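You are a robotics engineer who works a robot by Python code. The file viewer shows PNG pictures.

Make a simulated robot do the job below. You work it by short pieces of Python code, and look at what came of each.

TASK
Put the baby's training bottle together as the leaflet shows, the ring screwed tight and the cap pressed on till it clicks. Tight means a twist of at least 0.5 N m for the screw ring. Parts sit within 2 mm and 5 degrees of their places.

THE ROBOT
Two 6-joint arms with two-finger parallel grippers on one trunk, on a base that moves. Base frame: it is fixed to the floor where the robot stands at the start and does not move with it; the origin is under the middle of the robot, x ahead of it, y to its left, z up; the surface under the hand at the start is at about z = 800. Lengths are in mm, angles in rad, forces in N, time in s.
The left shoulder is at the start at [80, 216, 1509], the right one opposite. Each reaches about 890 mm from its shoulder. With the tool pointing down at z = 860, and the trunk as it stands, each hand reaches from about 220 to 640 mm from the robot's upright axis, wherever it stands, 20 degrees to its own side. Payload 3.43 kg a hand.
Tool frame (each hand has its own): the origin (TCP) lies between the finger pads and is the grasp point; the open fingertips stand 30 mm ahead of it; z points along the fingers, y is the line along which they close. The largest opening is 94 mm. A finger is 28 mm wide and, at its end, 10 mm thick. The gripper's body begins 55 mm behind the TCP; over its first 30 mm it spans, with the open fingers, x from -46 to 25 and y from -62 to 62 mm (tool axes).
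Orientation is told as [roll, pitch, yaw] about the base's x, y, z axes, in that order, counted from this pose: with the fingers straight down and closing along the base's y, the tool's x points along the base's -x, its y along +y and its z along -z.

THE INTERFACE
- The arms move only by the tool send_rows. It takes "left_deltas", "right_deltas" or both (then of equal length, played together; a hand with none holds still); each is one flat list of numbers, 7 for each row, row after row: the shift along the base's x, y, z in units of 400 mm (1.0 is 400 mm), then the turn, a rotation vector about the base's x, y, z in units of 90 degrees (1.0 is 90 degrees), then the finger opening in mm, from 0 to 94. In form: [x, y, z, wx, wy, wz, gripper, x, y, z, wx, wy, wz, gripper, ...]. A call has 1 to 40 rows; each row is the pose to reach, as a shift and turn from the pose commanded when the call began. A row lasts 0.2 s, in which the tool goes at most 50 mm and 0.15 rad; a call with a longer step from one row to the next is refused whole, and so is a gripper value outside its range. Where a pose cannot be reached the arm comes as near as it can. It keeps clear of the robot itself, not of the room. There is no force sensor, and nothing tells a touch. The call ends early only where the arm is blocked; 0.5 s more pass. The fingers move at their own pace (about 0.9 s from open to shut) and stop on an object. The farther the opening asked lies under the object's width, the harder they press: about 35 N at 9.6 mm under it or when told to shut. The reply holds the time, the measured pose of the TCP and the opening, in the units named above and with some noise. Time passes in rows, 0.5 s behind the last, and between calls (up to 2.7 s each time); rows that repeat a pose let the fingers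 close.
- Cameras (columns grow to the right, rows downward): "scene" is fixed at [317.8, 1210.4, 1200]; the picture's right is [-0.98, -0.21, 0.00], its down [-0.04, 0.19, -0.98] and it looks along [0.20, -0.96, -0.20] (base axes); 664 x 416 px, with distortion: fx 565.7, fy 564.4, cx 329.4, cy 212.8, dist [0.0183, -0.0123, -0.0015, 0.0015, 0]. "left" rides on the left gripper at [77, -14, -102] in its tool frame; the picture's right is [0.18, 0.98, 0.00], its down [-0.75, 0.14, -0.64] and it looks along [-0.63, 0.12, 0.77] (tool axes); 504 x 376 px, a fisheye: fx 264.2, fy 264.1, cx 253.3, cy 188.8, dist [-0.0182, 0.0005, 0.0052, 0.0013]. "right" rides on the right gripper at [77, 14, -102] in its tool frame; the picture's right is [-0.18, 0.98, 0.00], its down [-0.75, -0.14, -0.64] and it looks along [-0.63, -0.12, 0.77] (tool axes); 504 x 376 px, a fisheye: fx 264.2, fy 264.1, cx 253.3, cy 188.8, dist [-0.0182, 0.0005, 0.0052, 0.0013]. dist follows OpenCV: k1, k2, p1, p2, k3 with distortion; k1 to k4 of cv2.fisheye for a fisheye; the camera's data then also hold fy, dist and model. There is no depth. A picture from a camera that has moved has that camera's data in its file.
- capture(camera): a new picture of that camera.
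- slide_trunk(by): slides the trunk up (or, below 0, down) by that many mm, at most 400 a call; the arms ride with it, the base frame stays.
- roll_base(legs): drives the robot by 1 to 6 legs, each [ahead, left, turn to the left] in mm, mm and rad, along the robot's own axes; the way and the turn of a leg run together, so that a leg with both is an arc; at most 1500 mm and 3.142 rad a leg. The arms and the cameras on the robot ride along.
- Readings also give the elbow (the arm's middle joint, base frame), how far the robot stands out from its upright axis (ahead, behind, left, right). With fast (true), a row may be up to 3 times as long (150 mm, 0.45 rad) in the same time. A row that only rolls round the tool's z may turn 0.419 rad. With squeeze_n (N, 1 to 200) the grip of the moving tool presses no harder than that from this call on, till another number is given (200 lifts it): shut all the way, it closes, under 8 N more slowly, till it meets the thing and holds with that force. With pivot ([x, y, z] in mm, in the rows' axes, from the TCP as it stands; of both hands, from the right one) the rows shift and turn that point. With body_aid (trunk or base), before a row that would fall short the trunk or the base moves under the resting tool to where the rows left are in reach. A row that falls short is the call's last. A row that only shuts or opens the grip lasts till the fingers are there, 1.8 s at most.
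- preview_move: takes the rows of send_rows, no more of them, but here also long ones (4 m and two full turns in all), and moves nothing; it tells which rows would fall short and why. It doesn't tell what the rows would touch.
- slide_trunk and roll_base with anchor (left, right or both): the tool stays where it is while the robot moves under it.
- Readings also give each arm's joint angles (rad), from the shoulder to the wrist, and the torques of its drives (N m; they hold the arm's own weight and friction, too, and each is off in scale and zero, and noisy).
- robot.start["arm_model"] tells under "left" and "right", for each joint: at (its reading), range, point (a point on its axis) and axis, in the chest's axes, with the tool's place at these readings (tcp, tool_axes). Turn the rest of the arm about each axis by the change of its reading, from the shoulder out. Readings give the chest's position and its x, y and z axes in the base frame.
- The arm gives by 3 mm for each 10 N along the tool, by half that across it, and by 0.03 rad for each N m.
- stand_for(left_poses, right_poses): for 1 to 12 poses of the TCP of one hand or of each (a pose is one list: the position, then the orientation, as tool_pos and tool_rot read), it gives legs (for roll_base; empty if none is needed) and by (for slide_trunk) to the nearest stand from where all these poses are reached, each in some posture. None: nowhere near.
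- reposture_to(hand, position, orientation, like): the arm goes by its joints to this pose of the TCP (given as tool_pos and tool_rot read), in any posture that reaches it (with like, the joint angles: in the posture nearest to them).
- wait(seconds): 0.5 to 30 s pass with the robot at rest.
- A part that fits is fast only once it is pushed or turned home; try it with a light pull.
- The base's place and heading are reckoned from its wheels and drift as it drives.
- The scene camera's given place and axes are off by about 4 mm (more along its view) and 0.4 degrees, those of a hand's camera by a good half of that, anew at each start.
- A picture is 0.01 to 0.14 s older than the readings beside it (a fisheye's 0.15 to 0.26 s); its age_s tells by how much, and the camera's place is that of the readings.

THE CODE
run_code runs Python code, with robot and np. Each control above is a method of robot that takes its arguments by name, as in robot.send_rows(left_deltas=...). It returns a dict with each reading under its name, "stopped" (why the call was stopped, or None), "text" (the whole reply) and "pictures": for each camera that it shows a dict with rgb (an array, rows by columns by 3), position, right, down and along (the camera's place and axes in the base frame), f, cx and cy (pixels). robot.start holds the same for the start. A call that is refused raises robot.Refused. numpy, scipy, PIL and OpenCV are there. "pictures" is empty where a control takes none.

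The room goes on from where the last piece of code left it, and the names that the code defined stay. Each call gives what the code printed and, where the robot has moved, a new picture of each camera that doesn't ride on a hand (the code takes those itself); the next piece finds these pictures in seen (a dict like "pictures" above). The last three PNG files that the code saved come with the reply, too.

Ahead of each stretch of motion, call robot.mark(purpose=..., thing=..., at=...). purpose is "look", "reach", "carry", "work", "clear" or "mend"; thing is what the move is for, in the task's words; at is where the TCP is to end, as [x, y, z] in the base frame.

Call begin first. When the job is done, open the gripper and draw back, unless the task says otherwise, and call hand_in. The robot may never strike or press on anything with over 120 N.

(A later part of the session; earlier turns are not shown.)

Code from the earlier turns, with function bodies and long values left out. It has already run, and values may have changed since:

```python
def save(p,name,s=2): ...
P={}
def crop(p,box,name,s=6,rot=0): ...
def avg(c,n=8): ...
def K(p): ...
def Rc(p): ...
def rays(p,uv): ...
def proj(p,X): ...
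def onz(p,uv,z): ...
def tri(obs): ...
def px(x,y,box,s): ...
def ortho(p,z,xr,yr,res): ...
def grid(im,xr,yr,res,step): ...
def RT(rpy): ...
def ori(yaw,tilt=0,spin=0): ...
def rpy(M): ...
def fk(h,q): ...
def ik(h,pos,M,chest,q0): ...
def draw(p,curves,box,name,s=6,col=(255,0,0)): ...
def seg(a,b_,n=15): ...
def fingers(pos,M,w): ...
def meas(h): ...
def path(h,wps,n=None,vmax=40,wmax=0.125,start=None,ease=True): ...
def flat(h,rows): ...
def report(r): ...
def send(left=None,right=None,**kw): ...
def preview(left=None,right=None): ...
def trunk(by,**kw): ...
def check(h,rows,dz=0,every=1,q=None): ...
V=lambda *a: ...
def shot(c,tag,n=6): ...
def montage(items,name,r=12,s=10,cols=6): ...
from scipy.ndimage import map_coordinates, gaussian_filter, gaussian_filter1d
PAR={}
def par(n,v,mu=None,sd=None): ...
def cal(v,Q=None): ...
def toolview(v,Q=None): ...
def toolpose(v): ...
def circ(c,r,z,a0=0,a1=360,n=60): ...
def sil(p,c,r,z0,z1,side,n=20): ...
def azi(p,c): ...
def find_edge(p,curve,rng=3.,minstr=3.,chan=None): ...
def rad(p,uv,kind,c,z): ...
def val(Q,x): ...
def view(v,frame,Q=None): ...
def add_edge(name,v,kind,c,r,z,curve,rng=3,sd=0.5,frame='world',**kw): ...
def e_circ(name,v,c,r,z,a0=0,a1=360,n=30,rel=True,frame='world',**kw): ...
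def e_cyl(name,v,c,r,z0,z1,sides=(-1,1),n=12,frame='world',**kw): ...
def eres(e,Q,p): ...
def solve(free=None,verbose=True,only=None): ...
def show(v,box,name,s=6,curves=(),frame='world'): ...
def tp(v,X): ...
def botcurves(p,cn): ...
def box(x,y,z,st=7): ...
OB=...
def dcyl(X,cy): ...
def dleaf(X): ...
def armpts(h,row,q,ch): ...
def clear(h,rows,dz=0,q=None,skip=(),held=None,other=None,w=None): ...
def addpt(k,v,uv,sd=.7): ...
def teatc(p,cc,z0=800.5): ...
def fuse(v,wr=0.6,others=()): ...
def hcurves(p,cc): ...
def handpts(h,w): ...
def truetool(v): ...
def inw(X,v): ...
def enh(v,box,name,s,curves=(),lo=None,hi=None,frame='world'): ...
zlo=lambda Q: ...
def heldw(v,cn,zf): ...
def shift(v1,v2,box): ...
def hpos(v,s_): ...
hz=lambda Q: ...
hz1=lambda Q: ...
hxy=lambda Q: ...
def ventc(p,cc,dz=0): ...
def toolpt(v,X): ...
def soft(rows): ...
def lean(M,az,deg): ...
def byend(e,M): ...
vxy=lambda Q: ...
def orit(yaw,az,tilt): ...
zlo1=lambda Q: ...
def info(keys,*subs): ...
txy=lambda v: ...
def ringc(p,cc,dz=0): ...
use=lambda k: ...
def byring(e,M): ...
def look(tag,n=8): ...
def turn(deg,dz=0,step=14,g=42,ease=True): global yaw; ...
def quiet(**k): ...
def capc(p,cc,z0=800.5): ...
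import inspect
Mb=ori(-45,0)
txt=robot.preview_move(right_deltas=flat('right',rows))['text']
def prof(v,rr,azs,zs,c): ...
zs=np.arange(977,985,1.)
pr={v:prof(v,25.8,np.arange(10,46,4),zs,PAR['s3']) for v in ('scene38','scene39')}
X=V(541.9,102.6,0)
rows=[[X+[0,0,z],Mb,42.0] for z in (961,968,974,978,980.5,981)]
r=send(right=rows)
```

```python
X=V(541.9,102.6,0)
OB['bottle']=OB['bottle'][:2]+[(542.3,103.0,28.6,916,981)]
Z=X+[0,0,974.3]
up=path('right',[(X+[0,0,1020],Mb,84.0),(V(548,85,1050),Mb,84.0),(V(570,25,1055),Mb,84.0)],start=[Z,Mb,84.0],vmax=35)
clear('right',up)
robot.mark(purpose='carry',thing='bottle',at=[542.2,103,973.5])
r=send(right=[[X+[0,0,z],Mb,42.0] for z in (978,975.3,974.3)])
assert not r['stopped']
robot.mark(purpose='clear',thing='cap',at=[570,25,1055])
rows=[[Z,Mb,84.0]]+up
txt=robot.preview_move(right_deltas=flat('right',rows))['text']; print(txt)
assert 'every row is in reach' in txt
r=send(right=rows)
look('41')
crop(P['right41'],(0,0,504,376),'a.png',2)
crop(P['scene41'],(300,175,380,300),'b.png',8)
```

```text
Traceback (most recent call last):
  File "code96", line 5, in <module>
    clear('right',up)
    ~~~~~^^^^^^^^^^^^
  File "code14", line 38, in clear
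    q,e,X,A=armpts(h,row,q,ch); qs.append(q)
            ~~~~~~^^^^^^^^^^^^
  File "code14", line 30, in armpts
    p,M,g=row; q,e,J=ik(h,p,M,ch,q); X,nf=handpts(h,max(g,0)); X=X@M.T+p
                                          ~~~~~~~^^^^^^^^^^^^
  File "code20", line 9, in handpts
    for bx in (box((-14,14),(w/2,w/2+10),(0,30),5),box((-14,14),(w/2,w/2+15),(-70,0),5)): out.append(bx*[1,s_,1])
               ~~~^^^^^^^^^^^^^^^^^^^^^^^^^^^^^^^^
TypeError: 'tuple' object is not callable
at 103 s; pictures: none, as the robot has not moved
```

```python
def box(xr,yr,zr,st=8):
    ax=[np.linspace(min(a),max(a),max(2,int(np.ceil(abs(a[1]-a[0])/st))+1)) for a in (xr,yr,zr)]
    return np.stack(np.meshgrid(*ax,indexing='ij'),-1).reshape(-1,3)
up=path('right',[(X+[0,0,1020],Mb,84.0),(V(548,85,1050),Mb,84.0),(V(570,25,1055),Mb,84.0)],start=[Z,Mb,84.0],vmax=35)
clear('right',up)
for r_ in up: print(r_[0])
preview(right=[[Z,Mb,84.0]]+up)
```

```text
right 7 rows {'bottle': (12.8, 0), 'handles': (47.9, 0), 'ik': (-0.0, 6)} q4min 65 q6min -114 q7 71..79
[541.9 102.6 981.9]
[ 541.9  102.6 1003.4]
[ 542.9   99.6 1032.5]
[ 549.5   80.8 1050.9]
[ 558.5   56.  1054. ]
[ 566.9   33.4 1054.9]
[ 570.   25. 1055.]
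8 rows: every row is in reach
at 103 s; pictures: scene
```

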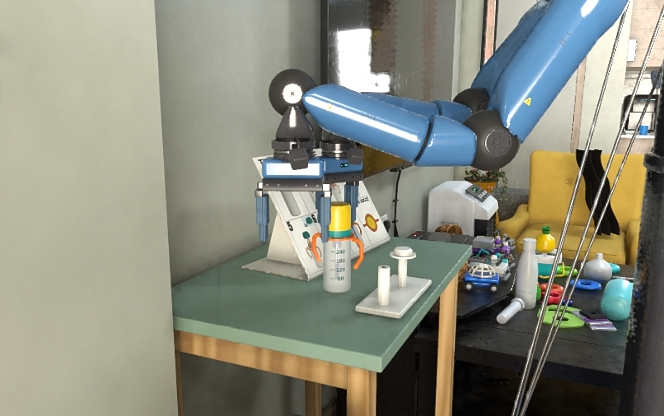

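```python
robot.mark(purpose='carry',thing='bottle',at=[542.2,103,973.5])
r=send(right=[[X+[0,0,z],Mb,42.0] for z in (978,975.3,974.3)])
assert not r['stopped'] and r['right_tool_pos'][2]<975
robot.mark(purpose='clear',thing='cap',at=[570,25,1055])
r=send(right=[[Z,Mb,84.0]]+up)
look('41')
crop(P['right41'],(0,0,504,376),'a.png',2)
crop(P['scene41'],(300,175,380,300),'b.png',8)
zs=np.arange(926,936,1.)
pr={v:prof(v,27.8,np.arange(10,46,4),zs,PAR['s3']) for v in ('scene39','scene41')}
for i,z in enumerate(zs): print(z,*[pr[v][i].round().astype(int) for v in pr])
zs=np.arange(977,985,1.)
pr={v:prof(v,25.8,np.arange(10,46,4),zs,PAR['s3']) for v in ('scene39','scene41')}
for i,z in enumerate(zs): print(z,*[pr[v][i].round().astype(int) for v in pr])
```

```text
t 103.4 stopped None trunk [-770.0, 70.0] base [2.7, -0.7, -0.001]
left [564.3 342.6 998.4] err [-0.7 -2.4 -1.6] roterr(mrad) [-3.3  1.5 -3.7] w 89.4 q [0.257, 0.445, 0.0, 1.471, 0.002, -1.916, -1.653] tq [0.13, 16.15, 0.63, 7.09, -0.11, 0.1, -0.11]
right [542.2 102.1 973.9] err [ 0.3 -0.5 -0.4] roterr(mrad) [-2.1 -2.1 -4.6] w 55.7 q [-0.604, 0.62, 0.0, 1.094, -0.002, -1.712, 1.393] tq [-0.71, 18.97, 0.17, 6.71, 0.02, 0.1, 0.04]
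t 105.8 stopped None trunk [-770.0, 70.0] base [2.7, -0.7, -0.001]
left [564.2 342.5 998.4] err [-0.8 -2.5 -1.6] roterr(mrad) [-3.3  1.5 -1.7] w 89.4 q [0.257, 0.445, 0.0, 1.471, 0.002, -1.915, -1.653] tq [0.42, 15.49, 0.37, 6.34, -0.19, 0.04, -0.05]
right [ 570.4   24.9 1053.4] err [ 0.4 -0.1 -1.6] roterr(mrad) [ 0.7 -2.1 -0.6] w 83.6 q [-0.457, 0.613, 0.0, 1.361, 0.0, -1.974, 1.244] tq [-0.96, 18.29, 0.47, 5.75, -0.02, 0.03, 0.05]
926.0 [ 62 167 150] [ 64 169 153]
927.0 [ 67 164 141] [ 69 167 145]
928.0 [ 78 161 126] [ 79 164 132]
929.0 [104 167 114] [100 167 118]
930.0 [147 187 112] [139 184 113]
931.0 [197 213 113] [190 211 116]
932.0 [231 228 104] [229 229 111]
933.0 [244 226  85] [243 228  92]
934.0 [247 219  67] [246 221  73]
935.0 [249 218  58] [249 219  64]
977.0 [258 228  71] [256 225  64]
978.0 [259 231  82] [257 228  71]
979.0 [242 215  77] [247 220  70]
980.0 [204 177  55] [224 195  56]
981.0 [159 134  28] [193 164  37]
982.0 [125 103  14] [167 140  26]
983.0 [109  90  16] [155 130  27]
984.0 [107  90  29] [153 130  37]
at 106 s; pictures: scene, a.png, b.png
```

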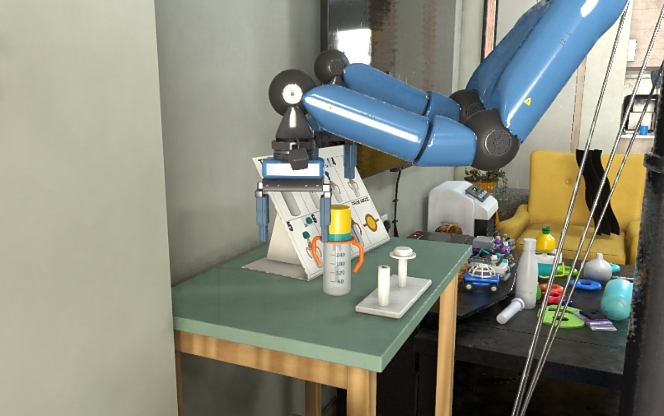

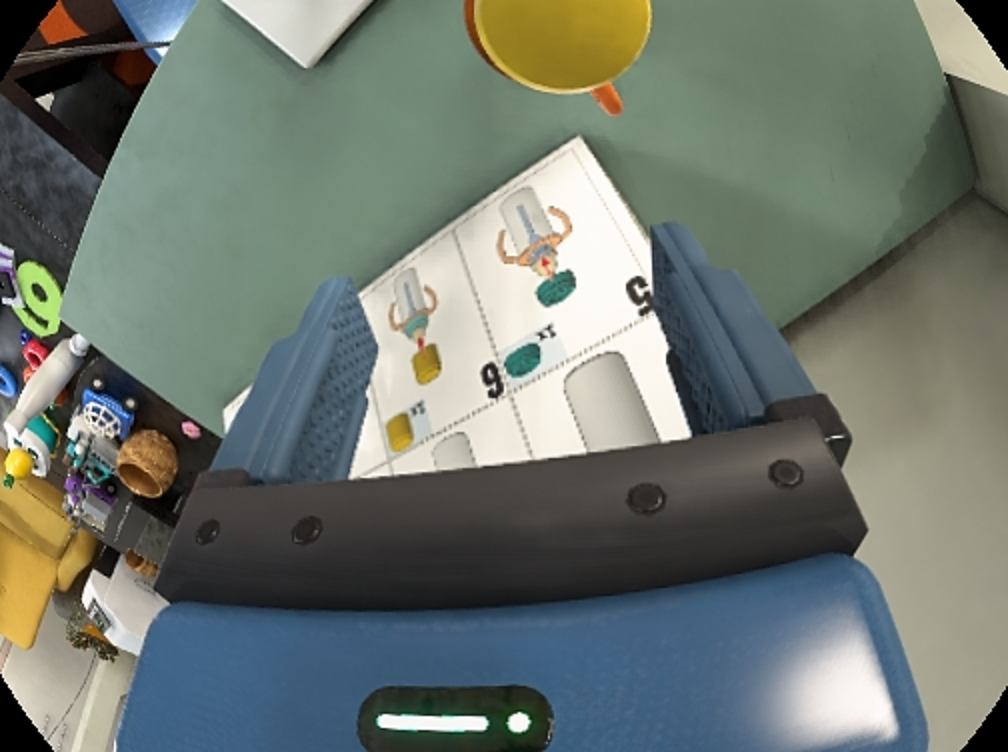

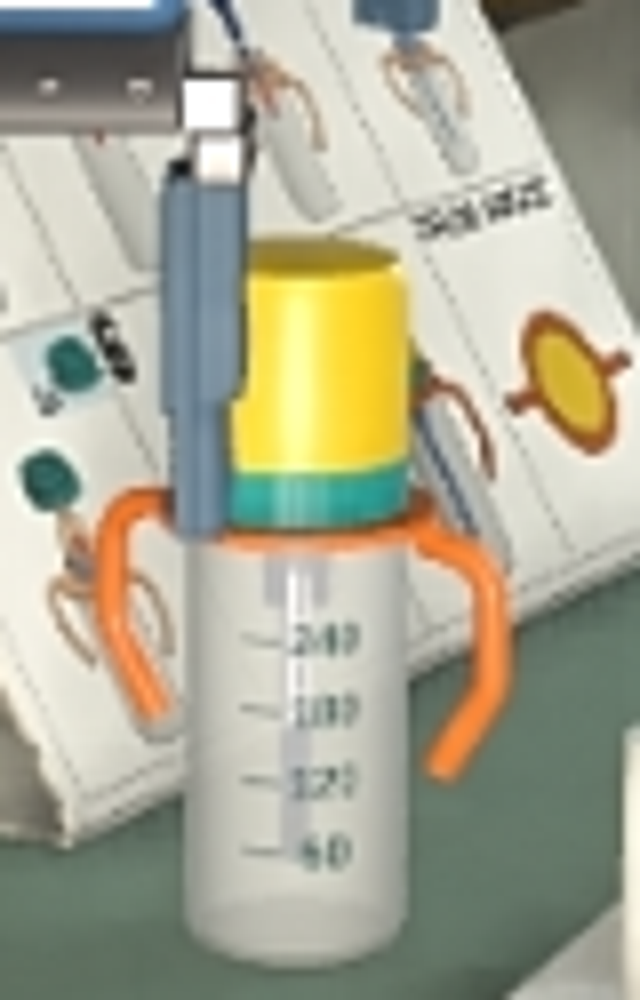

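Request:
hand_in()

```text
Handed in.
```

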